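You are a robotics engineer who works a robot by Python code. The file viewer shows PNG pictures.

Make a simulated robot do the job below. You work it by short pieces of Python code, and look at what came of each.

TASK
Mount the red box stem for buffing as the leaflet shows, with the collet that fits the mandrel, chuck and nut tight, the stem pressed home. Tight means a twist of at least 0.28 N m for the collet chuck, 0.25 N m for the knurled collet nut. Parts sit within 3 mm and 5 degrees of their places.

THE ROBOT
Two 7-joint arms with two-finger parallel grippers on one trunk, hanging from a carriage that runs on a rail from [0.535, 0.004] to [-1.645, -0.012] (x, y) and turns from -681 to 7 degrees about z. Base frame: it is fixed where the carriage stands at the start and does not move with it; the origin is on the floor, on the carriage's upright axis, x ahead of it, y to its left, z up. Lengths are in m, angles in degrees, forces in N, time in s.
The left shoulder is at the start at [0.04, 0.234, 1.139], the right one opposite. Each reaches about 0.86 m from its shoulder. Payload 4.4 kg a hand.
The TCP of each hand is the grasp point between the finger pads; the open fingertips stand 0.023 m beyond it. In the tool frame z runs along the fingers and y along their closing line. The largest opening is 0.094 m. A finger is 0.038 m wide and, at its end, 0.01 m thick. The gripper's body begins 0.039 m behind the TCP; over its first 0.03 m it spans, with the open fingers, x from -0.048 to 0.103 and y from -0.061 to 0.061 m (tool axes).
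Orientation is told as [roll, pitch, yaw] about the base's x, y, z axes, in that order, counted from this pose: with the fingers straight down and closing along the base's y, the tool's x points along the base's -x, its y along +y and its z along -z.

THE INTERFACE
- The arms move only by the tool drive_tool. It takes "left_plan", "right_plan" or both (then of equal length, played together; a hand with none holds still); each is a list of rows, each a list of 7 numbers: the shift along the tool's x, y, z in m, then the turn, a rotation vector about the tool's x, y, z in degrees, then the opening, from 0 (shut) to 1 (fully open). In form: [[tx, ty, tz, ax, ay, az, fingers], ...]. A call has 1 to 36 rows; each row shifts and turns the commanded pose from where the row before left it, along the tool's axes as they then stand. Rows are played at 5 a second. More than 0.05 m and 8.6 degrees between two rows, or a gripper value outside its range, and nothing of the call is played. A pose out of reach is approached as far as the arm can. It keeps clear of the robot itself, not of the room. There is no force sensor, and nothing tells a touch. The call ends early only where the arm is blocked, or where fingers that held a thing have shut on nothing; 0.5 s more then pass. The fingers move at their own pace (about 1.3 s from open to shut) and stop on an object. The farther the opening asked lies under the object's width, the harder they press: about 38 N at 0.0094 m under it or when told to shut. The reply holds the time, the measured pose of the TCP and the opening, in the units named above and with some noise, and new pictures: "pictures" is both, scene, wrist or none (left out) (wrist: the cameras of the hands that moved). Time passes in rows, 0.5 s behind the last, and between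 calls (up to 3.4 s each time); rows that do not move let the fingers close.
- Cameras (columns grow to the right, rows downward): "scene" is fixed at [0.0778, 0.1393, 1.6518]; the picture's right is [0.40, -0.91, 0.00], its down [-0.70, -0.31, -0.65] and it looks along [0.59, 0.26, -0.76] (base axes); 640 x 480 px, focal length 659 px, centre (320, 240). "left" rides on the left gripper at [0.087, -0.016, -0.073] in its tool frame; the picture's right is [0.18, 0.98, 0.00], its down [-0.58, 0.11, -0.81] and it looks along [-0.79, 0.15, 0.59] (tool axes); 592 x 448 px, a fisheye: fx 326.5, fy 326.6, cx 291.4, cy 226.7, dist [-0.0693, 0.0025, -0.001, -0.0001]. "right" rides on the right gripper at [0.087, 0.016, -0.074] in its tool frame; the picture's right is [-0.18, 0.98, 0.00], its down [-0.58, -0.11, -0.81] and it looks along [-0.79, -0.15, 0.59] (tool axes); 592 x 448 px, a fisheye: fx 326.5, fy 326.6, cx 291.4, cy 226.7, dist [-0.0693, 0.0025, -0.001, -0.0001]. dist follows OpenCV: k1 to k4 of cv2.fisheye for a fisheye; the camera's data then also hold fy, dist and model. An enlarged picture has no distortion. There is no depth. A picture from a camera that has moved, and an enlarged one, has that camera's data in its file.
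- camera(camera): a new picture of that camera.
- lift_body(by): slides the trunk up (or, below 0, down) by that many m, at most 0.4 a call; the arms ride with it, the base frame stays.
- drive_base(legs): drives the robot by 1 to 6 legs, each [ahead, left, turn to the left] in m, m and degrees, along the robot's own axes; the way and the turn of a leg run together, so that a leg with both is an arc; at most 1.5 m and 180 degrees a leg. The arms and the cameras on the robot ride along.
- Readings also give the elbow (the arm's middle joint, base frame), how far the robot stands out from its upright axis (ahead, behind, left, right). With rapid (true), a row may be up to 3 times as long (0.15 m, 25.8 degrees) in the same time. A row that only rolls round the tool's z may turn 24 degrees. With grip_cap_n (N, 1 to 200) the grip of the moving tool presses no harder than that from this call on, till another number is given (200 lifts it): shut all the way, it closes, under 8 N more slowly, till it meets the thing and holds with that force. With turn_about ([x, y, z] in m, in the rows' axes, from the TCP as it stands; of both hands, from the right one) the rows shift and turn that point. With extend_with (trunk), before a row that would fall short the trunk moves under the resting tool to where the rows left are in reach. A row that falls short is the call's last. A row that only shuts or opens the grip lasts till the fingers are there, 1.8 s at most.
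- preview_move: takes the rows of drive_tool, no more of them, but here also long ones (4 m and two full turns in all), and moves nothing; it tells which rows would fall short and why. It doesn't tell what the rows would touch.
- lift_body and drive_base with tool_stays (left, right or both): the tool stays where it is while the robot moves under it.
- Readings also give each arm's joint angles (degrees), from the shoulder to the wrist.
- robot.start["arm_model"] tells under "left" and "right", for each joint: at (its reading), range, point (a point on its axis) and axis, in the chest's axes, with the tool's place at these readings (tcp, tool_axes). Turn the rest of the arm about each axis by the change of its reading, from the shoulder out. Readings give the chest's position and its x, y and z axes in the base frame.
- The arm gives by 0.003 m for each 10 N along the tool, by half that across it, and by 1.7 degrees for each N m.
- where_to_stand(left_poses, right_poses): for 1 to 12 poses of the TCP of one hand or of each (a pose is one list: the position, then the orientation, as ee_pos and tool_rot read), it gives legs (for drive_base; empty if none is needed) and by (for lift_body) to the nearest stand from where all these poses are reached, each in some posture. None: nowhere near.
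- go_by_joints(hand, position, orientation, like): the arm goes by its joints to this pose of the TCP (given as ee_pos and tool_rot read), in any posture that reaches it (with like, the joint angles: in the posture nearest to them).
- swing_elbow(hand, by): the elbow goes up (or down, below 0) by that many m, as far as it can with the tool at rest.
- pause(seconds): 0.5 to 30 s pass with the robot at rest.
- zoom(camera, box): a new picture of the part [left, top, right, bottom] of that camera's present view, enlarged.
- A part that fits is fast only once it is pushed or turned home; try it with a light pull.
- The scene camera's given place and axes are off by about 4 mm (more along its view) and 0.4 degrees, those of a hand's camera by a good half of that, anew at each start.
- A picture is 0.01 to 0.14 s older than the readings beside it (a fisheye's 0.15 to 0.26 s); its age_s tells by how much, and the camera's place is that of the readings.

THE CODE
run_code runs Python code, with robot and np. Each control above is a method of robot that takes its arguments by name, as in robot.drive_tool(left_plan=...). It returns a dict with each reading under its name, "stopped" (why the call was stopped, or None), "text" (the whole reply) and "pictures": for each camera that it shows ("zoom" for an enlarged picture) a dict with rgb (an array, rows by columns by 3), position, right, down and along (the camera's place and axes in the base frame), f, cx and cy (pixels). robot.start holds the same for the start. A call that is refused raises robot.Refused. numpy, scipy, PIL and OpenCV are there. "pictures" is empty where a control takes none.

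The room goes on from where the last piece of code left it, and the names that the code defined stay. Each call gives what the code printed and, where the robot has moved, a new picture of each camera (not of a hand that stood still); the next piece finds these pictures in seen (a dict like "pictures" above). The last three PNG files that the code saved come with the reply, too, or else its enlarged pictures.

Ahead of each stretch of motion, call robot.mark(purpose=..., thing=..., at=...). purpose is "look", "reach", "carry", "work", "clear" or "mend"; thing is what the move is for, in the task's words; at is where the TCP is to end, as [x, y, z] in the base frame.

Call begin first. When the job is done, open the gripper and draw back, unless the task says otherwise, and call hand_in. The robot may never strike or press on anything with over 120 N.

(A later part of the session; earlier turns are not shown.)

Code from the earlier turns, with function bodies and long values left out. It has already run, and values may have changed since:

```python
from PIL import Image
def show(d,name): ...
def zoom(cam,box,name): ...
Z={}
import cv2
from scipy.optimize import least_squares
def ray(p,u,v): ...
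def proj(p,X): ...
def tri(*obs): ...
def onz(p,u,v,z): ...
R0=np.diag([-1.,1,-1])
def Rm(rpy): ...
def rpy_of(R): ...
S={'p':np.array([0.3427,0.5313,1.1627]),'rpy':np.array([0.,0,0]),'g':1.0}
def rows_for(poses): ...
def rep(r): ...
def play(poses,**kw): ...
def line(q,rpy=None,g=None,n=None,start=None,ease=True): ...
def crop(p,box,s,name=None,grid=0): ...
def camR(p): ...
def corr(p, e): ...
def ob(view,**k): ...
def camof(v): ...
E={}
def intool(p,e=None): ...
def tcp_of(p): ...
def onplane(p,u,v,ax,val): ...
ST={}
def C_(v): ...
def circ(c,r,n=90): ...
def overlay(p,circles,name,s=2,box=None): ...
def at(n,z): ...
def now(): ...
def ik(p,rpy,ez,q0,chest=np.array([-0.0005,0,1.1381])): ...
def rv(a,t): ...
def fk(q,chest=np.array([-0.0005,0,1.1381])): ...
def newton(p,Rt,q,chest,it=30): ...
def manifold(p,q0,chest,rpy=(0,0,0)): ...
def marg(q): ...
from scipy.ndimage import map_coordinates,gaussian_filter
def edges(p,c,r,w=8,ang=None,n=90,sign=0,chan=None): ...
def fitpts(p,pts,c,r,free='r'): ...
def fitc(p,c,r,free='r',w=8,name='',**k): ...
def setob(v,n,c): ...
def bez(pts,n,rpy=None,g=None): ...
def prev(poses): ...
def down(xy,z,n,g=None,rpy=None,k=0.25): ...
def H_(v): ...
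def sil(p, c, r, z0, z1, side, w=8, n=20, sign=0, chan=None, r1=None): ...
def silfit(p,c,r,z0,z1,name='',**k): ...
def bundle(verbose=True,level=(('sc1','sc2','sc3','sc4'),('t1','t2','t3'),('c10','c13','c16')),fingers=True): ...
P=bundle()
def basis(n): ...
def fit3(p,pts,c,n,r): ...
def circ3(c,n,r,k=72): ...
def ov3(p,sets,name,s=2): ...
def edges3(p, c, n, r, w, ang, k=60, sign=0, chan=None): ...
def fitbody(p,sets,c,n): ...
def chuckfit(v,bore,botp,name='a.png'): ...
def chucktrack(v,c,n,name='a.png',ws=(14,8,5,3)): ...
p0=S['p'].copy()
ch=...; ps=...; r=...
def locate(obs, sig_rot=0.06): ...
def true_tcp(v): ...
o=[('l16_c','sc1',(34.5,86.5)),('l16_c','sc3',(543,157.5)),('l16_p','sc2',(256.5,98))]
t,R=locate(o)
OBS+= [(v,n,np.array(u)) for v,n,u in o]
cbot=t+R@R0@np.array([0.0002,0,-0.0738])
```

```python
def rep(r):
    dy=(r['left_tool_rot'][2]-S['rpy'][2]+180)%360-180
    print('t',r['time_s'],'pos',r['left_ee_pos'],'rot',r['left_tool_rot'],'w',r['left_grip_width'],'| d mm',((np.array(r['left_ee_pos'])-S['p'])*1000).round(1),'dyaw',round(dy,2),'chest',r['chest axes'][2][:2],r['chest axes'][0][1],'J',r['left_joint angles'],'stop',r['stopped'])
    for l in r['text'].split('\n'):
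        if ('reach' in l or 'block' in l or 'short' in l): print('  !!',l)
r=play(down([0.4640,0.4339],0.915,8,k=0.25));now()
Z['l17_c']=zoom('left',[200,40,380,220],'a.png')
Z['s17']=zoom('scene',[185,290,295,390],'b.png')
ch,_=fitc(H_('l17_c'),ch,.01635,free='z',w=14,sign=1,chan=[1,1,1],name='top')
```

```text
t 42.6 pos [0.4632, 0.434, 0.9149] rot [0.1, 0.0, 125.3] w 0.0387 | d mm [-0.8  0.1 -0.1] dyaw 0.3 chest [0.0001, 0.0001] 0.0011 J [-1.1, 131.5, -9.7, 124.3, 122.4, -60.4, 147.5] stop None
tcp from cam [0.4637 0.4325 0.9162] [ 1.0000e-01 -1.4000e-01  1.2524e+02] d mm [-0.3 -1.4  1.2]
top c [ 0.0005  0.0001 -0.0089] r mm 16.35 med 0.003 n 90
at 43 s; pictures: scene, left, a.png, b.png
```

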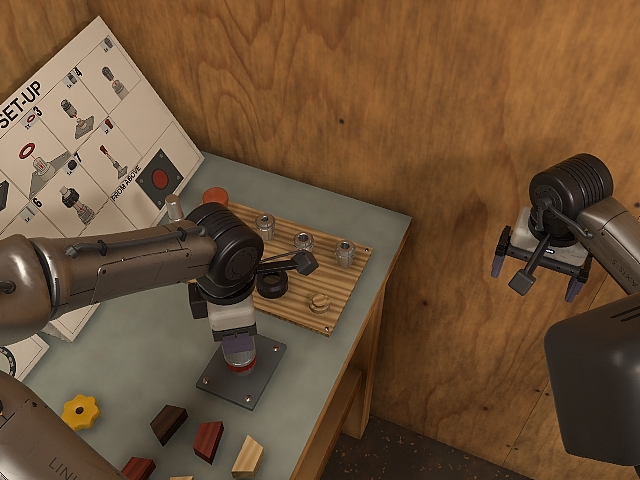

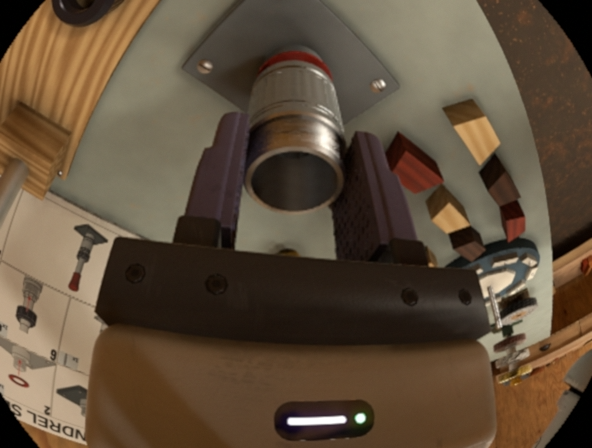

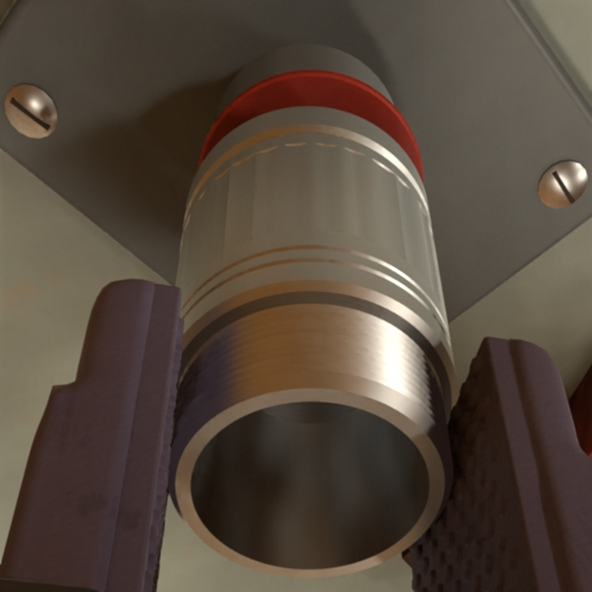

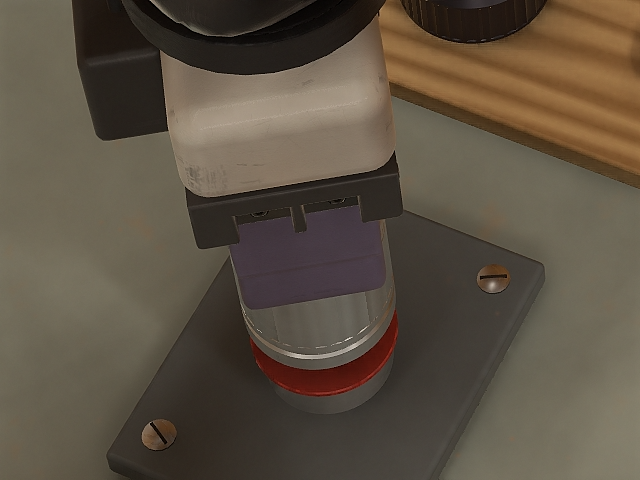

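```python
def slot(p,X,rad=0.0062):
    # centroid of the dark slot of a screw near X, on a rectified patch
    n=81;g=(np.arange(n)-n//2)*(2*rad/n);xx,yy=np.meshgrid(g,g)
    uv=proj(p,np.stack([X[0]+xx.ravel(),X[1]+yy.ravel(),np.full(n*n,X[2])],1))
    h,w=p['rgb'].shape[:2]
    im=np.stack([map_coordinates(p['rgb'][...,k].astype(float),[uv[:,1],uv[:,0]],order=1,mode='nearest') for k in range(3)],1).reshape(n,n,3)
    gr=im[...,0].astype(np.float32)
    bh=cv2.morphologyEx(gr,cv2.MORPH_CLOSE,cv2.getStructuringElement(cv2.MORPH_ELLIPSE,(13,13)))
    m=((bh-gr)/bh>0.33).astype(np.uint8)
    k,lab,st,cen=cv2.connectedComponentsWithStats(m)
    best=None
    for i in range(1,k):
        pts=np.argwhere(lab==i)[:,::-1].astype(np.float32)
        (cx,cy),(a,b),_=cv2.minAreaRect(pts);L,W=max(a,b),min(a,b)
        if 36<L<56 and W<11 and (best is None or st[i,4]>best[0]): best=(st[i,4],cx,cy)
    if best is None: return None
    return proj(p,[X[0]+(best[1]-n//2)*2*rad/n,X[1]+(best[2]-n//2)*2*rad/n,X[2]])[0]
NV=[100]
def where():
    NV[0]+=1;full=robot.camera(camera='left')['pictures']['left'];pf=corr(full,E['left']);obs=[]
    for n in ('sc1','sc2','sc3','sc4'):
        u,v=proj(pf,P[n])[0]
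        if not(30<u<562 and 3<v<255): continue
        name='l%d_%s'%(NV[0],n);Z[name]=robot.zoom(camera='left',box=[max(0,int(u)-50),max(0,int(v)-50),min(592,int(u)+50),int(v)+50])['pictures']['zoom']
        uv=slot(corr(Z[name],E['left']),P[n])
        if uv is not None: obs.append((name,n,uv))
    print('screws',[o[1] for o in obs],end=' ')
    if len(obs)>=2: WOBS.extend(obs);return locate(obs)
    print();return None,None
WOBS=[]
where()
r=play(down([0.4640,0.4339],0.9085,4));now();where()
Z['l18_c']=zoom('left',[200,40,380,220],'a.png')
ch,_=fitc(H_('l18_c'),ch,.01635,free='z',w=14,sign=1,chan=[1,1,1],name='top')
```

```text
screws ['sc1', 'sc3'] located tcp [0.4632 0.4306 0.9197] [  0.3   -0.13 124.83] res [ 0.9 -9.  -0.8  8.8] d cmd [-0.8 -3.3  4.7]
t 43.5 pos [0.4632, 0.434, 0.9148] rot [0.1, 0.0, 125.3] w 0.0387 | d mm [-0.8  0.1  6.3] dyaw 0.3 chest [0.0, -0.0004] 0.0012 J [-1.2, 131.5, -9.6, 124.4, 122.4, -60.4, 147.6] stop None
tcp from cam [0.4637 0.4325 0.9162] [ 1.0000e-01 -1.4000e-01  1.2524e+02] d mm [-0.3 -1.4  7.7]
screws ['sc1', 'sc3'] located tcp [0.463  0.4311 0.9191] [  0.33  -0.13 124.79] res [ 1.1 -9.8 -1.   9.5] d cmd [-1.  -2.8 10.6]
top c [ 0.0005  0.0001 -0.0089] r mm 16.35 med 0.001 n 90
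at 44 s; pictures: scene, a.png
```

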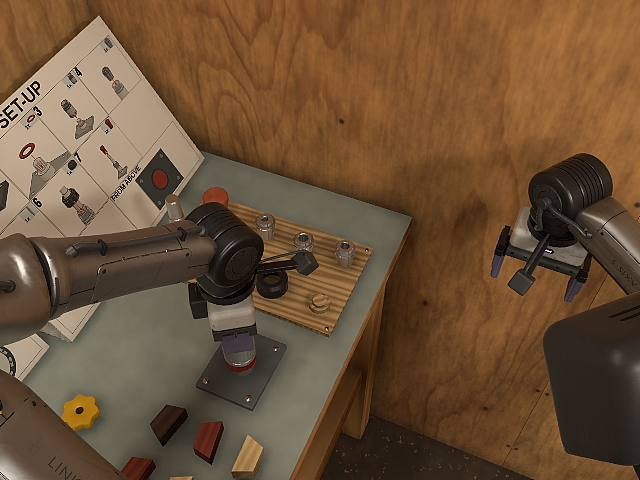

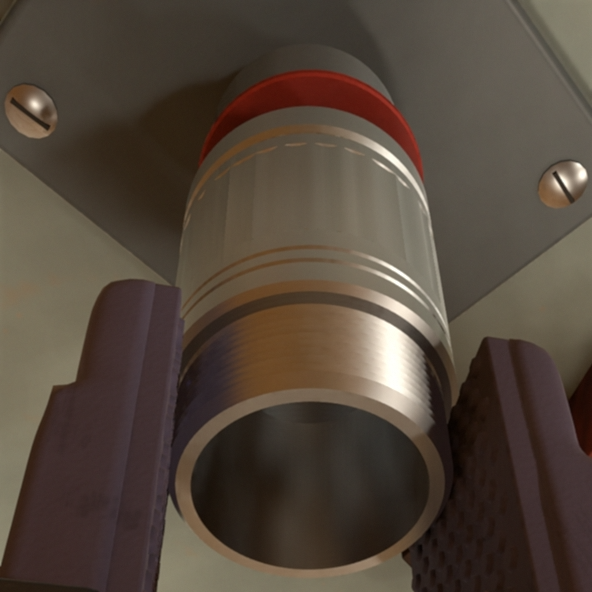

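```python
def turn(total,dz=0,g=None,vmax=23.5,dz0=0):
    g=S['g'] if g is None else g;a=abs(total);n=3
    while True:
        w=np.ones(n);w[0]=.33;w[-1]=.33
        if n>4: w[1]=.72;w[-2]=.72
        if (a*w/w.sum()).max()<=vmax:break
        n+=1
    s=np.cumsum(w)/w.sum()
    return [(S['p']+[0,0,dz0+dz*k],S['rpy']+[0,0,total*k],g) for k in s]
ims=[]
for v,n,uv in WOBS[-2:]:
    im=Z[v]['rgb'].copy();cv2.circle(im,(int(uv[0]),int(uv[1])),3,(0,255,255),-1);ims.append(im)
Image.fromarray(np.hstack(ims)).save('b.png');WOBS.clear()
robot.mark(purpose='work',thing='collet chuck',at=[0.463,0.4325,0.912])
ps=turn(-312,dz0=0.001);prev(ps);print(len(ps))
r=play(ps);now()
Z['l19_c']=zoom('left',[200,40,380,220],'a.png')
Z['s19']=zoom('scene',[185,290,295,390],'c.png')
ch,_=fitc(H_('l19_c'),ch,.01635,free='z',w=14,sign=1,chan=[1,1,1],name='top')
```

```text
16
t 47.1 pos [0.4615, 0.4334, 0.9113] rot [-0.1, 0.1, 173.1] w 0.0387 | d mm [-2.5 -0.5  1.8] dyaw 0.1 chest [-0.0001, 0.0] 0.0011 J [-5.4, 99.8, 16.3, 124.5, 104.2, -93.3, -150.3] stop None
tcp from cam [0.4641 0.4341 0.9123] [ 2.0000e-02 -6.0000e-02  1.7303e+02] d mm [0.1 0.2 2.8]
top c [ 0.0005  0.0001 -0.0087] r mm 16.35 med 0.003 n 90
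at 47 s; pictures: scene, left, b.png, a.png, c.png
```

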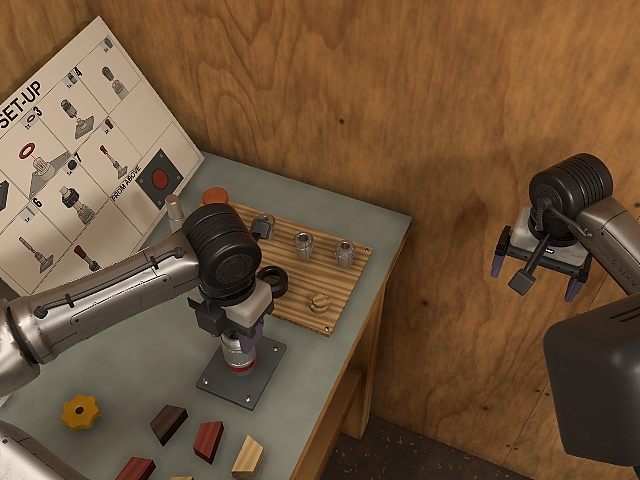

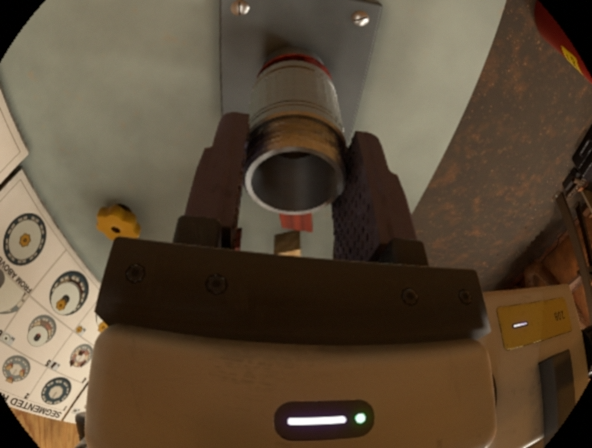

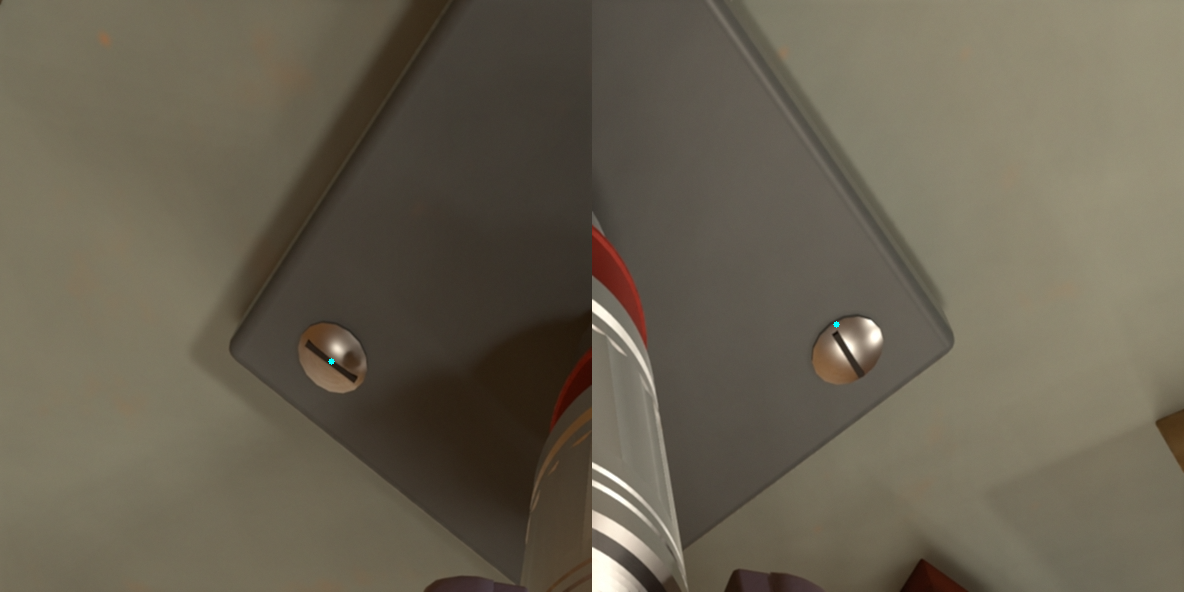

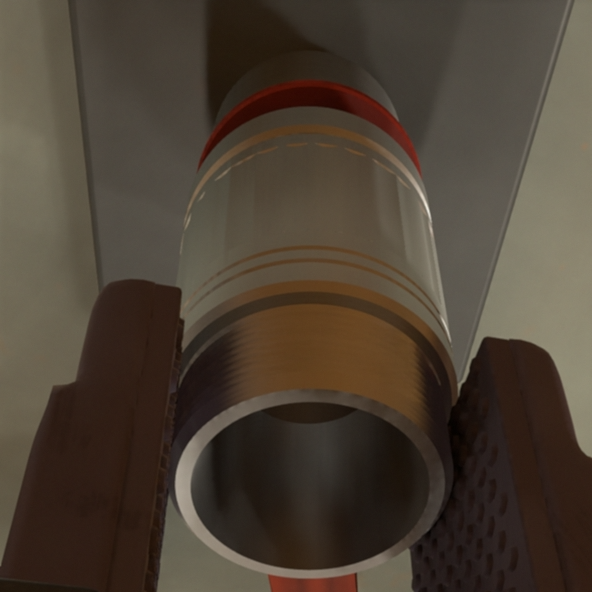

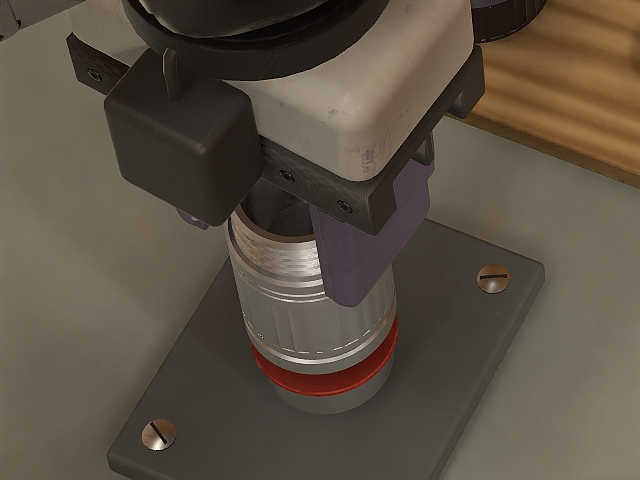

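```python
AX=np.array([0.4628,0.4326])
def zfit(v,z,r,ang=[(170,270)],w=6,name='',**k):
    p=C_(v);o=p['position']
    for ww in (w,3,2):
        pts=edges(p,np.r_[AX,z],r,ww,ang,n=120,**k);D=np.array([ray(p,*u)[1] for u in pts])
        f=lambda x:(np.hypot(*((o+D*((x[0]-o[2])/D[:,2])[:,None])[:,:2]-AX).T)-r)*1000
        s=least_squares(f,[z],loss='cauchy',f_scale=.15,x_scale=.001);z=s.x[0]
    print(name,v,'z',round(z,5),'med',np.median(np.abs(s.fun)).round(3),len(pts));return z
def profile(v,r,z0,z1,ang=(190,250)):
    p=C_(v);zs=np.arange(z0,z1,.0001);a=np.radians(np.linspace(*ang,240))
    X=np.stack(np.broadcast_arrays(AX[0]+r*np.cos(a)[None],AX[1]+r*np.sin(a)[None],zs[:,None]),-1).reshape(-1,3)
    uv=proj(p,X).astype(np.float32).reshape(len(zs),len(a),2)
    return cv2.remap(p['rgb'],uv[...,0],uv[...,1],cv2.INTER_CUBIC)[::-1]
def strips(vs,r,z0,z1,name,ang=(160,270),s=2):
    im=np.hstack([profile(v,r,z0,z1,ang) for v in vs]);im=cv2.resize(im,None,fx=1,fy=s)
    for z in np.arange(np.ceil(z0*1000),z1*1000,2):
        y=int((z1-z/1000)*1e4*s);cv2.line(im,(0,y),(12,y),(0,255,255),1);cv2.putText(im,str(int(z)),(14,y+4),0,.4,(0,255,255),1)
    Image.fromarray(im).save(name)
strips(['s_sp','s8','s17','s19'],.022,.818,.855,'a.png')
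zfit('s17',.842,.022,name='chuck bottom edge');zfit('s19',.839,.022,name='chuck bottom edge')
```

```text
chuck bottom edge s17 z 0.8402 med 0.004 33
chuck bottom edge s19 z 0.83743 med 0.002 33
at 47 s; pictures: a.png
```

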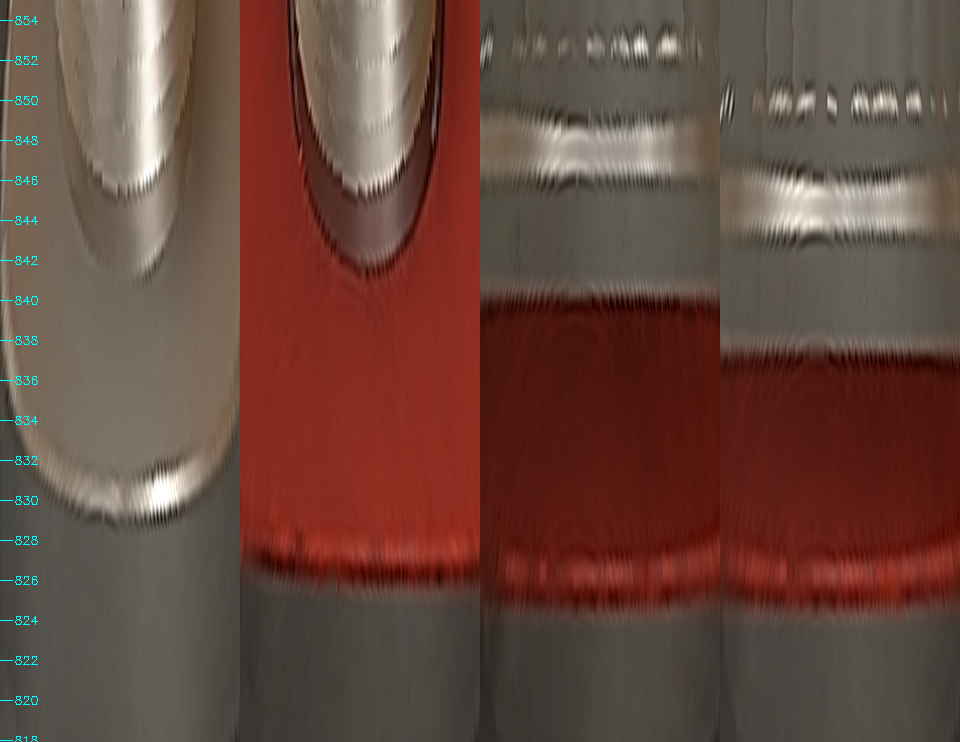

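```python
robot.mark(purpose='work',thing='collet chuck',at=[0.463,0.4325,0.88])
ps=[(S['p'].copy(),S['rpy'].copy(),0.62)]+turn(302,dz=-0.029,g=0.62);prev(ps)
try: r=play(ps)
except robot.Refused as e:
    print('refused',e)
else:
    now()
    Z['l20']=zoom('left',[190,40,410,260],'a.png')
    p=H_('l20')
    c,r_=fitc(p,[0,0,.022],.01635,free='z',w=16,ang=[(120,260)],sign=1,chan=[1,1,1],name='bore')
    fitc(p,c-[0,0,.0645],.022,free='z',w=8,ang=[(125,255)],name='bottom')
```

```text
refused row 4 steps farther than a row can; nothing moved
at 47 s; pictures: scene
```

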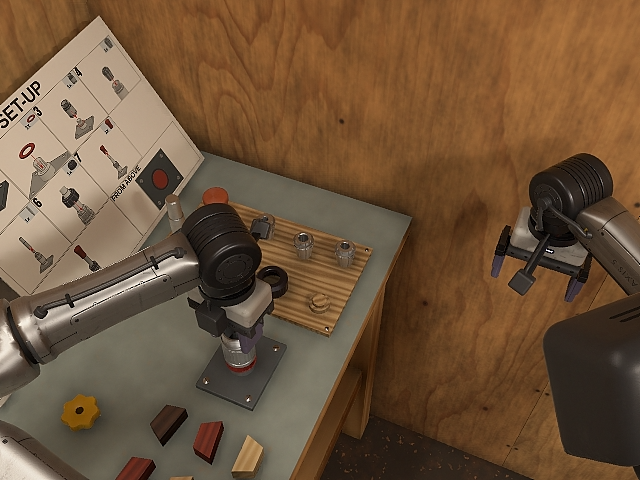

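```python
tt=turn(302,g=0.62);tt=[(q+[0,0,-0.029*(i+1)/len(tt)],a,g) for i,(q,a,g) in enumerate(tt)]
ps=[(S['p'].copy(),S['rpy'].copy(),0.62)]+tt;prev(ps)
r=play(ps);now()
Z['l20']=zoom('left',[190,40,410,260],'a.png')
p=H_('l20')
c,r_=fitc(p,[0,0,.022],.01635,free='z',w=16,ang=[(120,260)],sign=1,chan=[1,1,1],name='bore')
fitc(p,c-[0,0,.0645],.022,free='z',w=8,ang=[(125,255)],name='bottom')
Z['s20']=zoom('scene',[185,290,295,390],'b.png');zfit('s20',.8374,.022)
```

```text
t 51.1 pos [0.4636, 0.433, 0.8802] rot [0.3, -0.1, 115.3] w 0.059 | d mm [-0.4 -0.9 -0.3] dyaw 0.3 chest [0.0, 0.0] 0.0011 J [-3.0, 121.6, -6.5, 125.7, 112.1, -65.2, 144.9] stop None
tcp from cam [0.4631 0.4332 0.8812] [  0.2   -0.32 115.23] d mm [-0.9 -0.7  0.7]
bore c [0.0003 0.0007 0.0223] r mm 16.35 med 0.003 n 35
bottom c [-0.0001  0.0004 -0.0425] r mm 22.0 med 0.006 n 32
 s20 z 0.83738 med 0.217 33
at 51 s; pictures: scene, left, a.png, b.png
```

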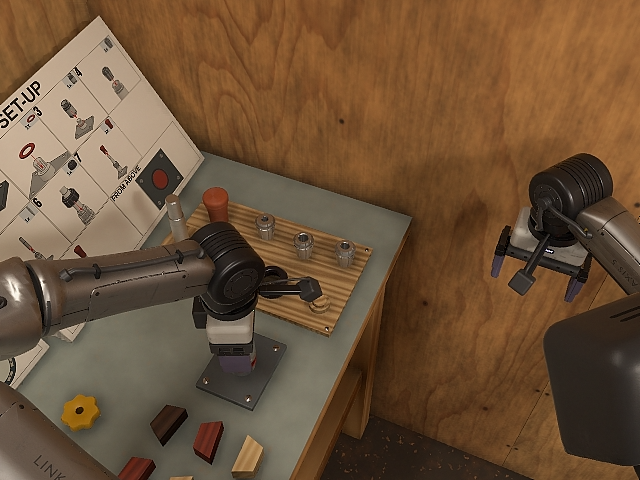

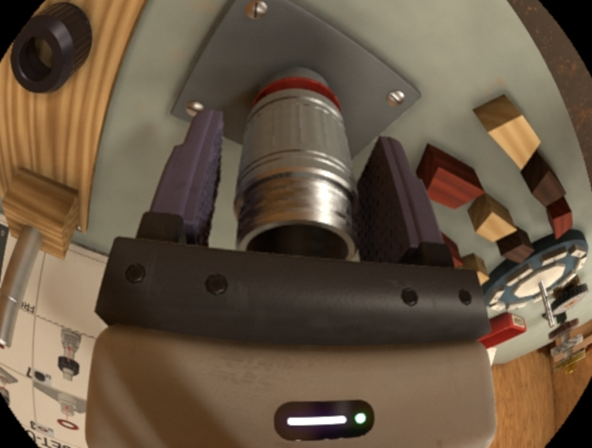

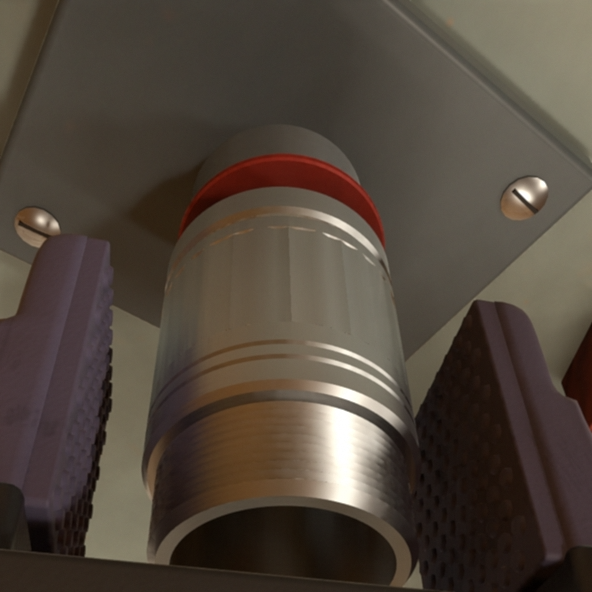

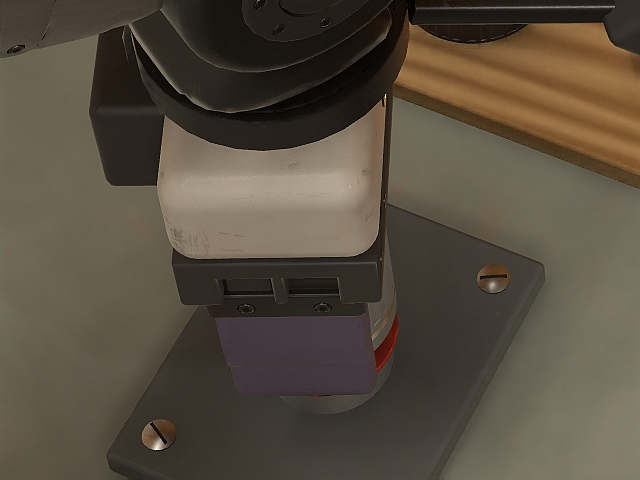

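```python
def seq(*parts):
    save=dict(S);out=[]
    for f in parts:
        ps=f();out+=ps;S['p'],S['rpy'],S['g']=np.array(ps[-1][0],float),np.array(ps[-1][1],float),ps[-1][2]
    S.update(save);return out
def grip(g): return [(S['p'].copy(),S['rpy'].copy(),g)]
S['rpy']=np.array([0.15,-0.12,115.25])
ps=seq(lambda:[(S['p']+[-.0005,-.0002,0],np.array([0,0,115.]),0.55)],lambda:grip(0.0),lambda:turn(-300,dz=-0.00265));prev(ps)
r=play(ps);now()
Z['s21']=zoom('scene',[185,290,295,390],'b.png');zfit('s21',.8348,.022,ang=[(170,225)])
```

```text
t 55.3 pos [0.4623, 0.4326, 0.8776] rot [-0.1, 0.1, 174.8] w 0.0438 | d mm [-1.2 -1.1 -0.2] dyaw -0.2 chest [0.0, 0.0] 0.0011 J [-5.7, 98.2, 11.4, 125.9, 99.9, -89.7, -148.0] stop None
tcp from cam [0.4619 0.4338 0.8777] [-7.0000e-02  1.0000e-02  1.7488e+02] d mm [-1.6  0.1 -0.2]
 s21 z 0.83478 med 0.0 18
at 55 s; pictures: scene, left, b.png
```

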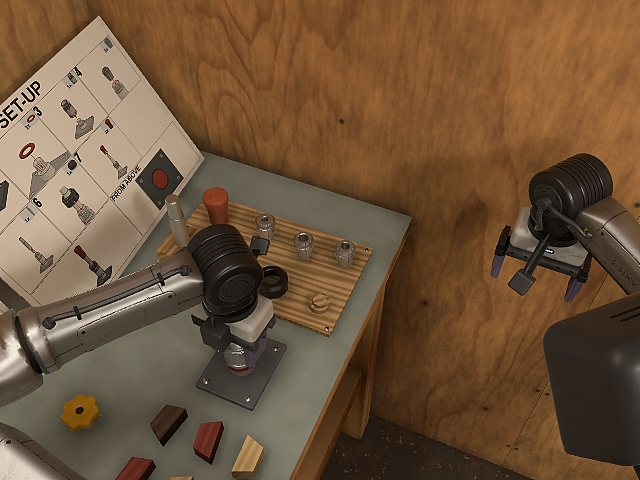

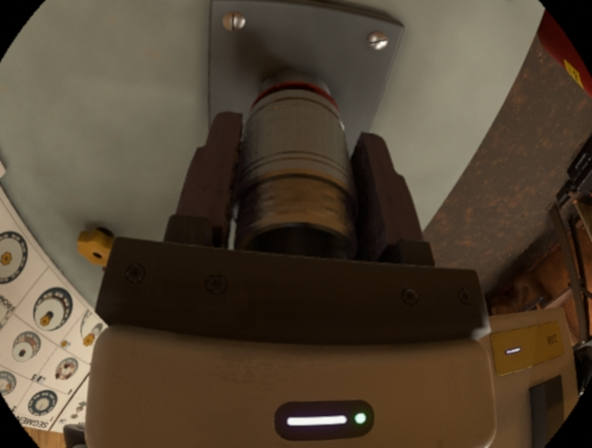

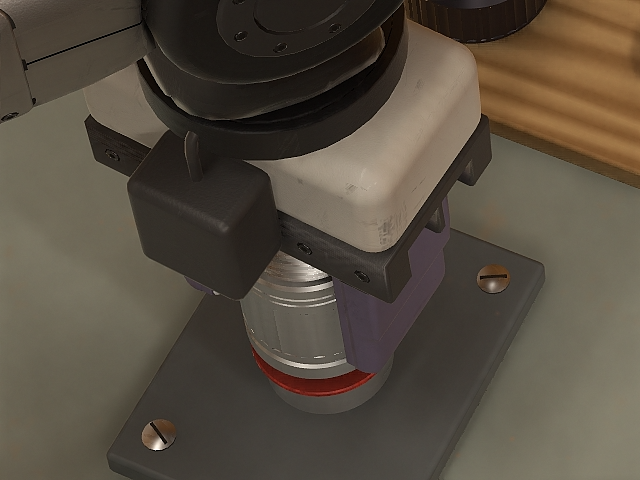

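```python
zc=.8348
for k in (22,23):
    ps=seq(lambda:grip(0.60),lambda:turn(300),lambda:grip(0.0),lambda:turn(-300,dz=-0.00265));prev(ps)
    r=play(ps)
    Z['s%d'%k]=zoom('scene',[185,290,295,390],'b.png');z=zfit('s%d'%k,zc-.00265,.022,ang=[(170,225)],w=4)
    if abs(z-(zc-.00265))>.0004 or r['stopped']: print('unexpected');break
    zc=z
Z['l23']=zoom('left',[190,40,410,260],'a.png')
strips(['s21','s22','s23'],.022,.818,.85,'c.png',ang=(150,230))
```

```text
t 63.3 pos [0.4631, 0.4332, 0.8753] rot [-0.1, 0.1, 174.7] w 0.0438 | d mm [-0.4 -0.5  0.1] dyaw -0.3 chest [-0.0004, -0.0001] 0.001 J [-5.8, 98.2, 11.3, 126.0, 99.8, -89.7, -148.2] stop None
 s22 z 0.83208 med 0.005 18
t 71.4 pos [0.4623, 0.4338, 0.8735] rot [-0.1, 0.0, 174.4] w 0.0437 | d mm [-1.2  0.1  1. ] dyaw -0.6 chest [-0.0004, -0.0001] 0.0011 J [-6.0, 98.3, 11.1, 126.0, 99.5, -89.3, -148.4] stop None
 s23 z 0.8294 med 0.002 18
at 71 s; pictures: scene, left, b.png, a.png, c.png
```

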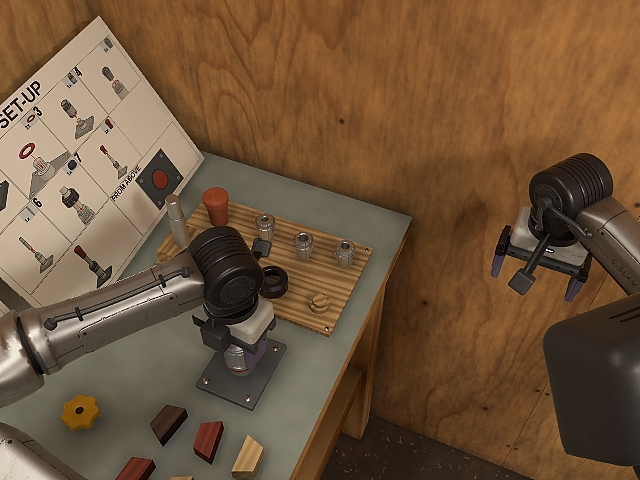

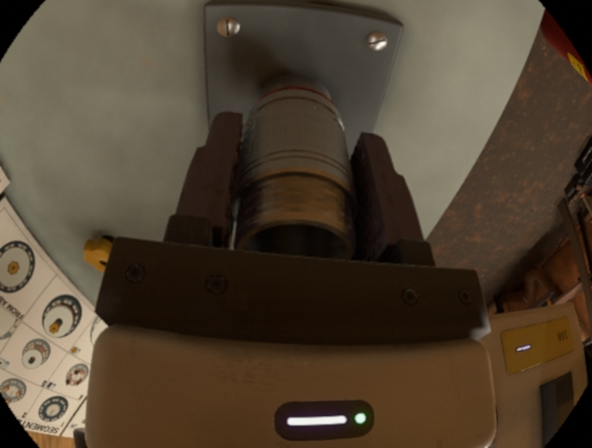

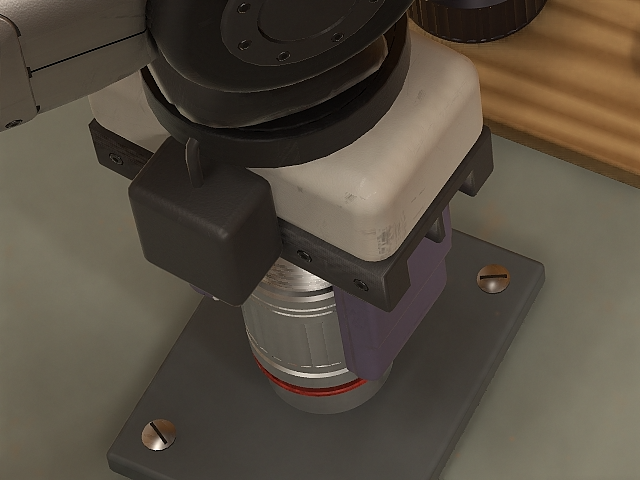

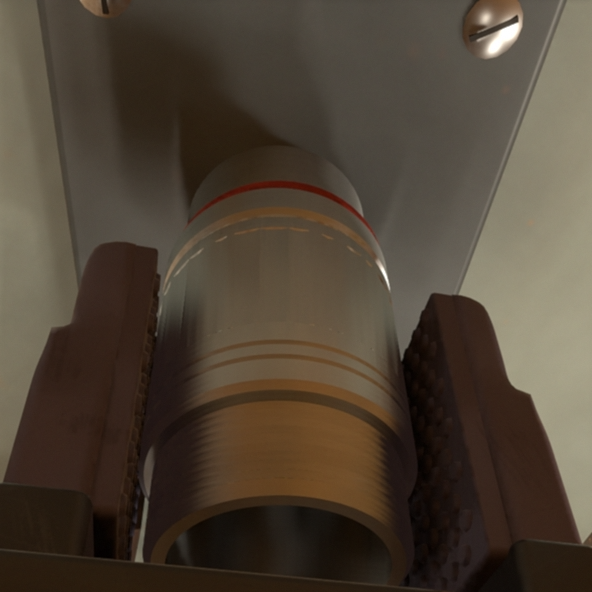

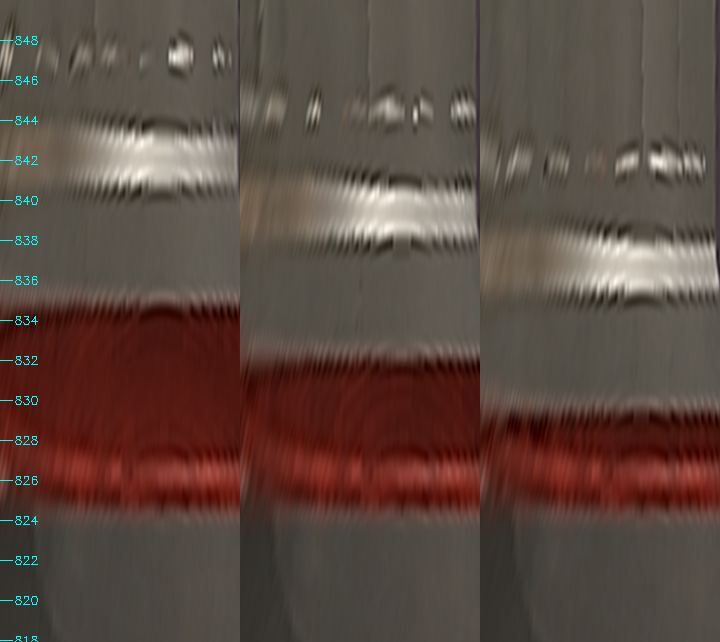

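```python
def yawof(r): return r['left_tool_rot'][2]
def wrap(a): return (a+180)%360-180
ps=seq(lambda:grip(0.60),lambda:turn(300),lambda:grip(0.0),lambda:turn(-215,dz=-0.0019));prev(ps)
r=play(ps);now()
Z['l24']=zoom('left',[220,70,370,220],'a.png')
Z['s24']=zoom('scene',[185,290,295,390],'b.png')
strips(['s23','s24'],.022,.818,.85,'c.png',ang=(150,290))
```

```text
t 78.8 pos [0.462, 0.4323, 0.8712] rot [0.0, 0.0, -100.2] w 0.0437 | d mm [-1.5 -1.4  0.6] dyaw -0.2 chest [0.0002, -0.0004] 0.0012 J [-4.3, 99.9, 7.7, 126.0, 100.0, -86.8, -63.6] stop None
tcp from cam [0.4623 0.4338 0.872 ] [ 2.0000e-02 -2.0000e-01 -1.0033e+02] d mm [-1.2  0.1  1.4]
at 79 s; pictures: scene, left, a.png, b.png, c.png
```

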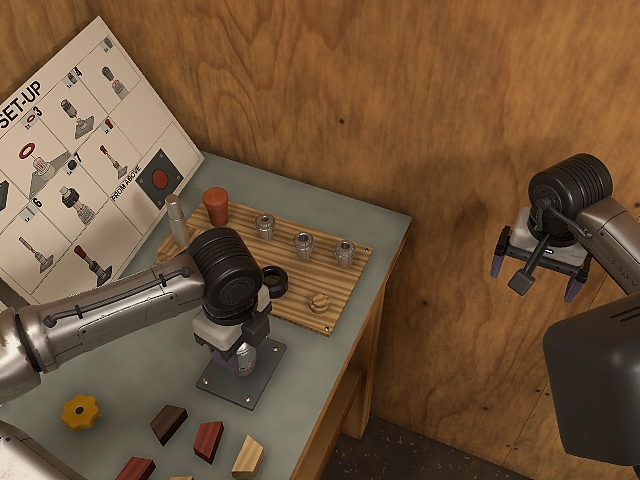

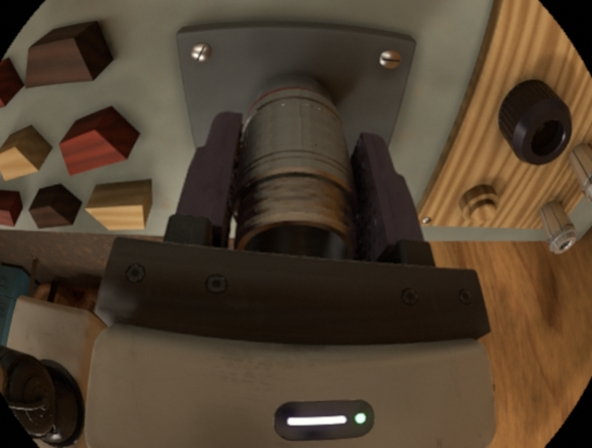

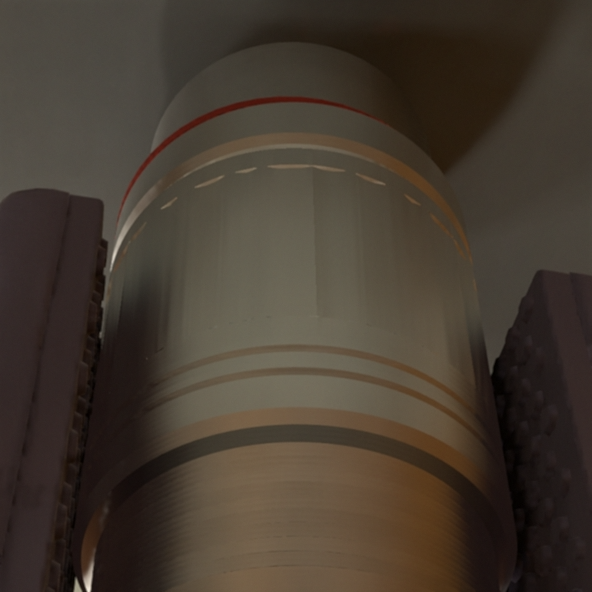

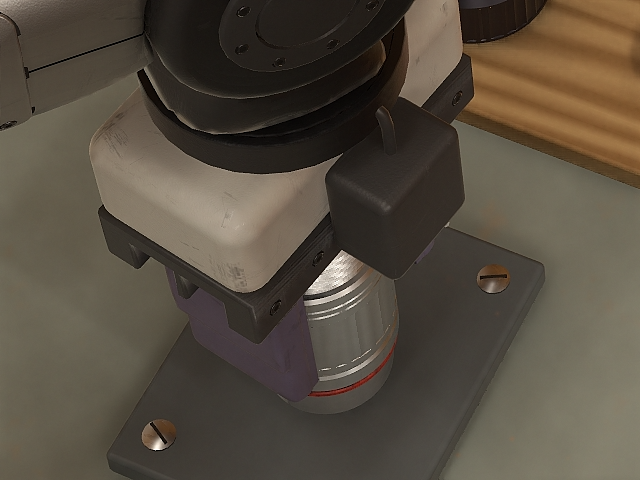

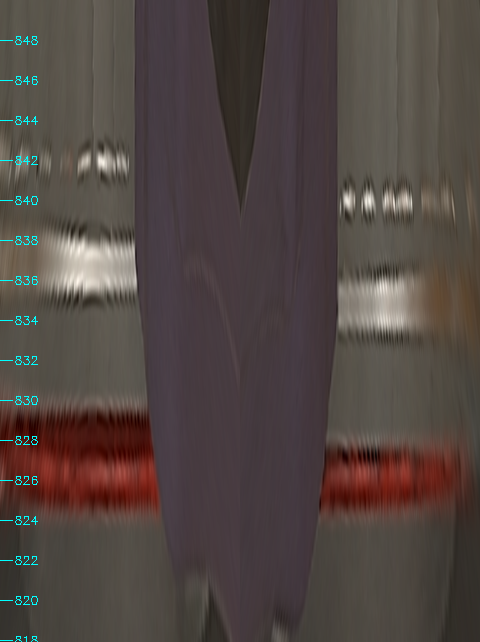

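```python
def unroll(v,r,z0,z1,c=(0,0),ang=(125,255)):
    p=H_(v);zs=np.arange(z0,z1,.0002);a=np.radians(np.arange(ang[0],ang[1],.15))
    X=np.stack(np.broadcast_arrays(c[0]+r*np.cos(a)[None],c[1]+r*np.sin(a)[None],zs[:,None]),-1).reshape(-1,3)
    uv=proj(p,X).astype(np.float32).reshape(len(zs),len(a),2)
    im=cv2.remap(p['rgb'],uv[...,0],uv[...,1],cv2.INTER_CUBIC).astype(float)
    return np.clip(im*110/im.mean(),0,255).astype(np.uint8)
r=play(turn(-25,dz=-0.0002,vmax=10));now()
Z['l25']=zoom('left',[220,70,370,220],'a.png')
Image.fromarray(np.vstack([unroll(v,.022,-.035,-.008) for v in ('l24','l25')])).save('b.png')
```

```text
t 79.9 pos [0.4621, 0.4323, 0.8709] rot [0.1, -0.1, -123.9] w 0.0437 | d mm [-1.4 -1.4  0.5] dyaw 1.1 chest [0.0001, -0.0001] 0.0011 J [-4.7, 99.0, 8.6, 126.0, 99.6, -87.8, -87.2] stop None
tcp from cam [0.4614 0.4339 0.871 ] [ 5.0000e-02 -1.5000e-01 -1.2415e+02] d mm [-2.1  0.2  0.6]
at 80 s; pictures: scene, left, a.png, b.png
```

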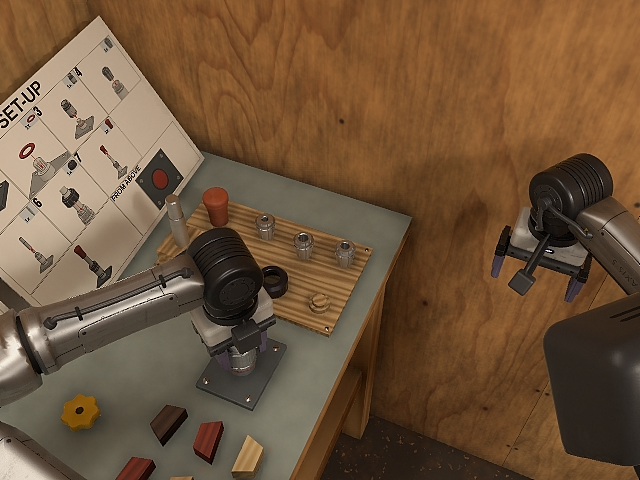

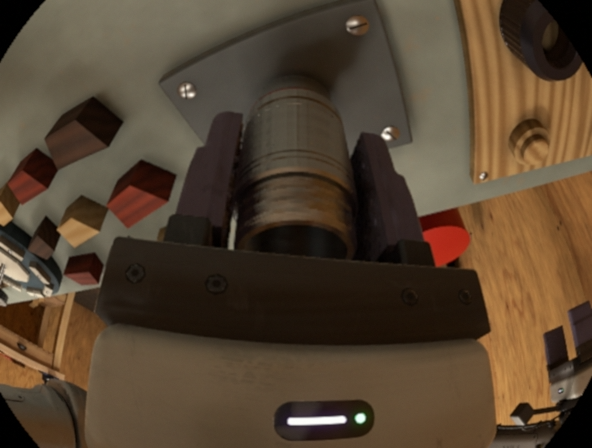

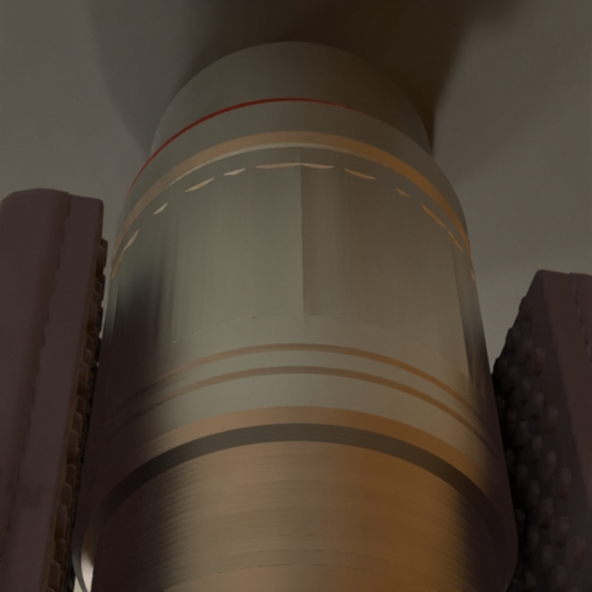

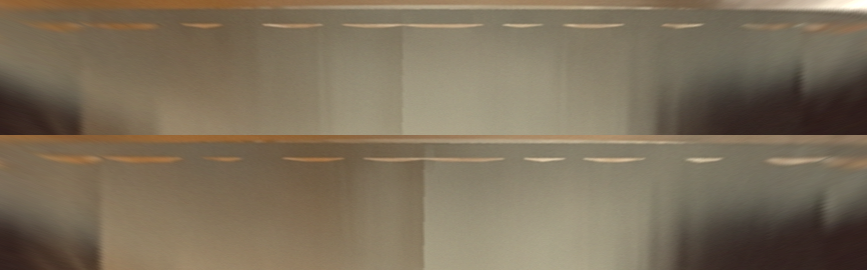

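```python
r=play(turn(-7,vmax=5));now()
Z['l26']=zoom('left',[220,70,370,220],'a.png')
Image.fromarray(np.vstack([unroll(v,.022,-.035,-.008) for v in ('l24','l25','l26')])).save('b.png')
```

```text
t 80.9 pos [0.4624, 0.4326, 0.8709] rot [0.0, 0.1, -131.5] w 0.0439 | d mm [-1.1 -1.1  0.5] dyaw 0.5 chest [-0.0003, 0.0001] 0.001 J [-4.7, 98.7, 8.8, 126.1, 99.3, -88.1, -94.6] stop None
tcp from cam [0.4613 0.4326 0.8697] [ 9.000e-02  1.200e-01 -1.315e+02] d mm [-2.2 -1.1 -0.7]
at 81 s; pictures: scene, left, a.png, b.png
```

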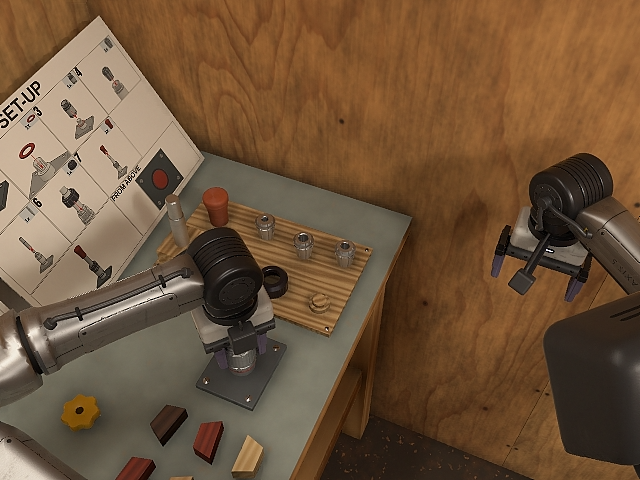

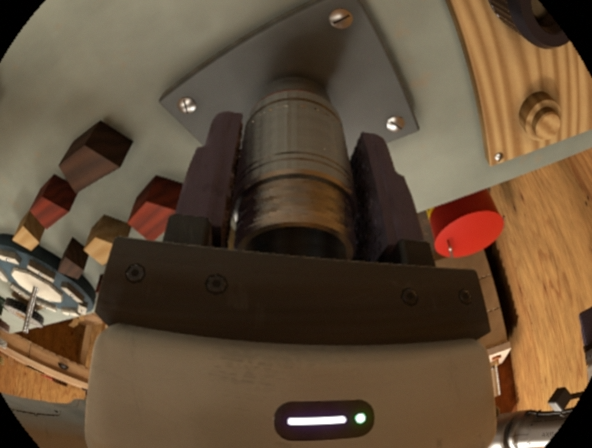

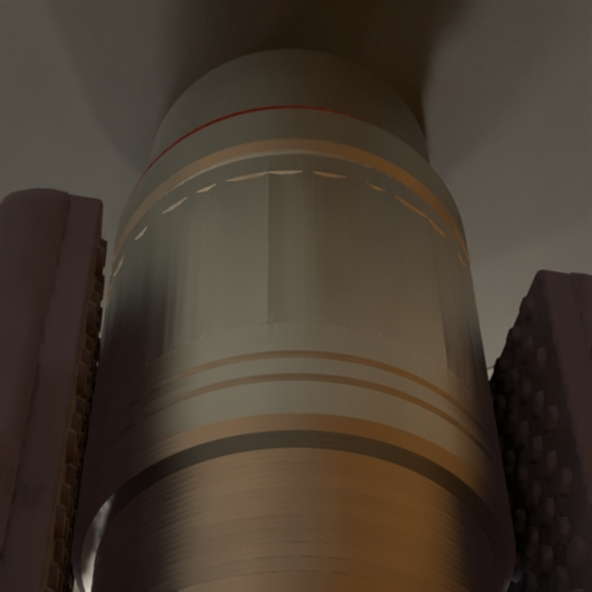

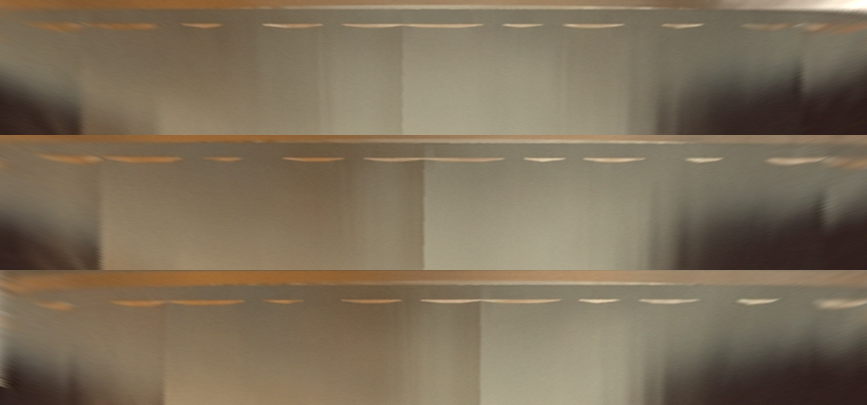

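```python
p=C_('l8_c');c,_=fitc(p,P['c10'],.0058,w=8,name='c10 chamfer')
overlay(p,[(c,.013),(c-[0,0,.004],.014),(c-[0,0,.004],.0165),(c-[0,0,.007],.0165),(c-[0,0,.011],.016),(c-[0,0,.04],.012)],'a.png',3,[170,190,540,530])
for n,r0 in (('c10',.005),('c13',.0065),('c16',.008)): fitc(C_('s_b'),P[n]-[0,0,.0005],r0,w=3,sign=1,chan=[1,0,0],name=n)
def side(v,c,z0,z1,hw=.025,s=1e4):
    # picture mapped on the upright plane through the axis, facing the camera
    p=C_(v) if isinstance(v,str) else v;d=np.r_[np.array(c[:2])-p['position'][:2],0];d/=np.linalg.norm(d);u=np.cross(d,[0,0,1])
    a=np.arange(-hw,hw,1/s);zs=np.arange(z1,z0,-1/s);X=np.r_[c[:2],0]+a[None,:,None]*u+zs[:,None,None]*np.array([0,0,1.])
    uv=proj(p,X.reshape(-1,3)).astype(np.float32).reshape(len(zs),len(a),2);return cv2.remap(p['rgb'],uv[...,0],uv[...,1],cv2.INTER_CUBIC)
crop(Z['s_3'],[360,0,560,200],4,'b.png')
Z['s_6']=zoom('scene',[40,170,110,240],'c.png')
```

```text
c10 chamfer c [0.6932 0.5119 0.8481] r mm 6.17 med 0.041 n 90
c10 c [0.6927 0.5111 0.8476] r mm 5.11 med 0.077 n 90
c13 c [0.694  0.3708 0.8476] r mm 6.59 med 0.092 n 90
c16 c [0.6822 0.4377 0.8476] r mm 8.1 med 0.075 n 90
at 81 s; pictures: a.png, b.png, c.png
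```

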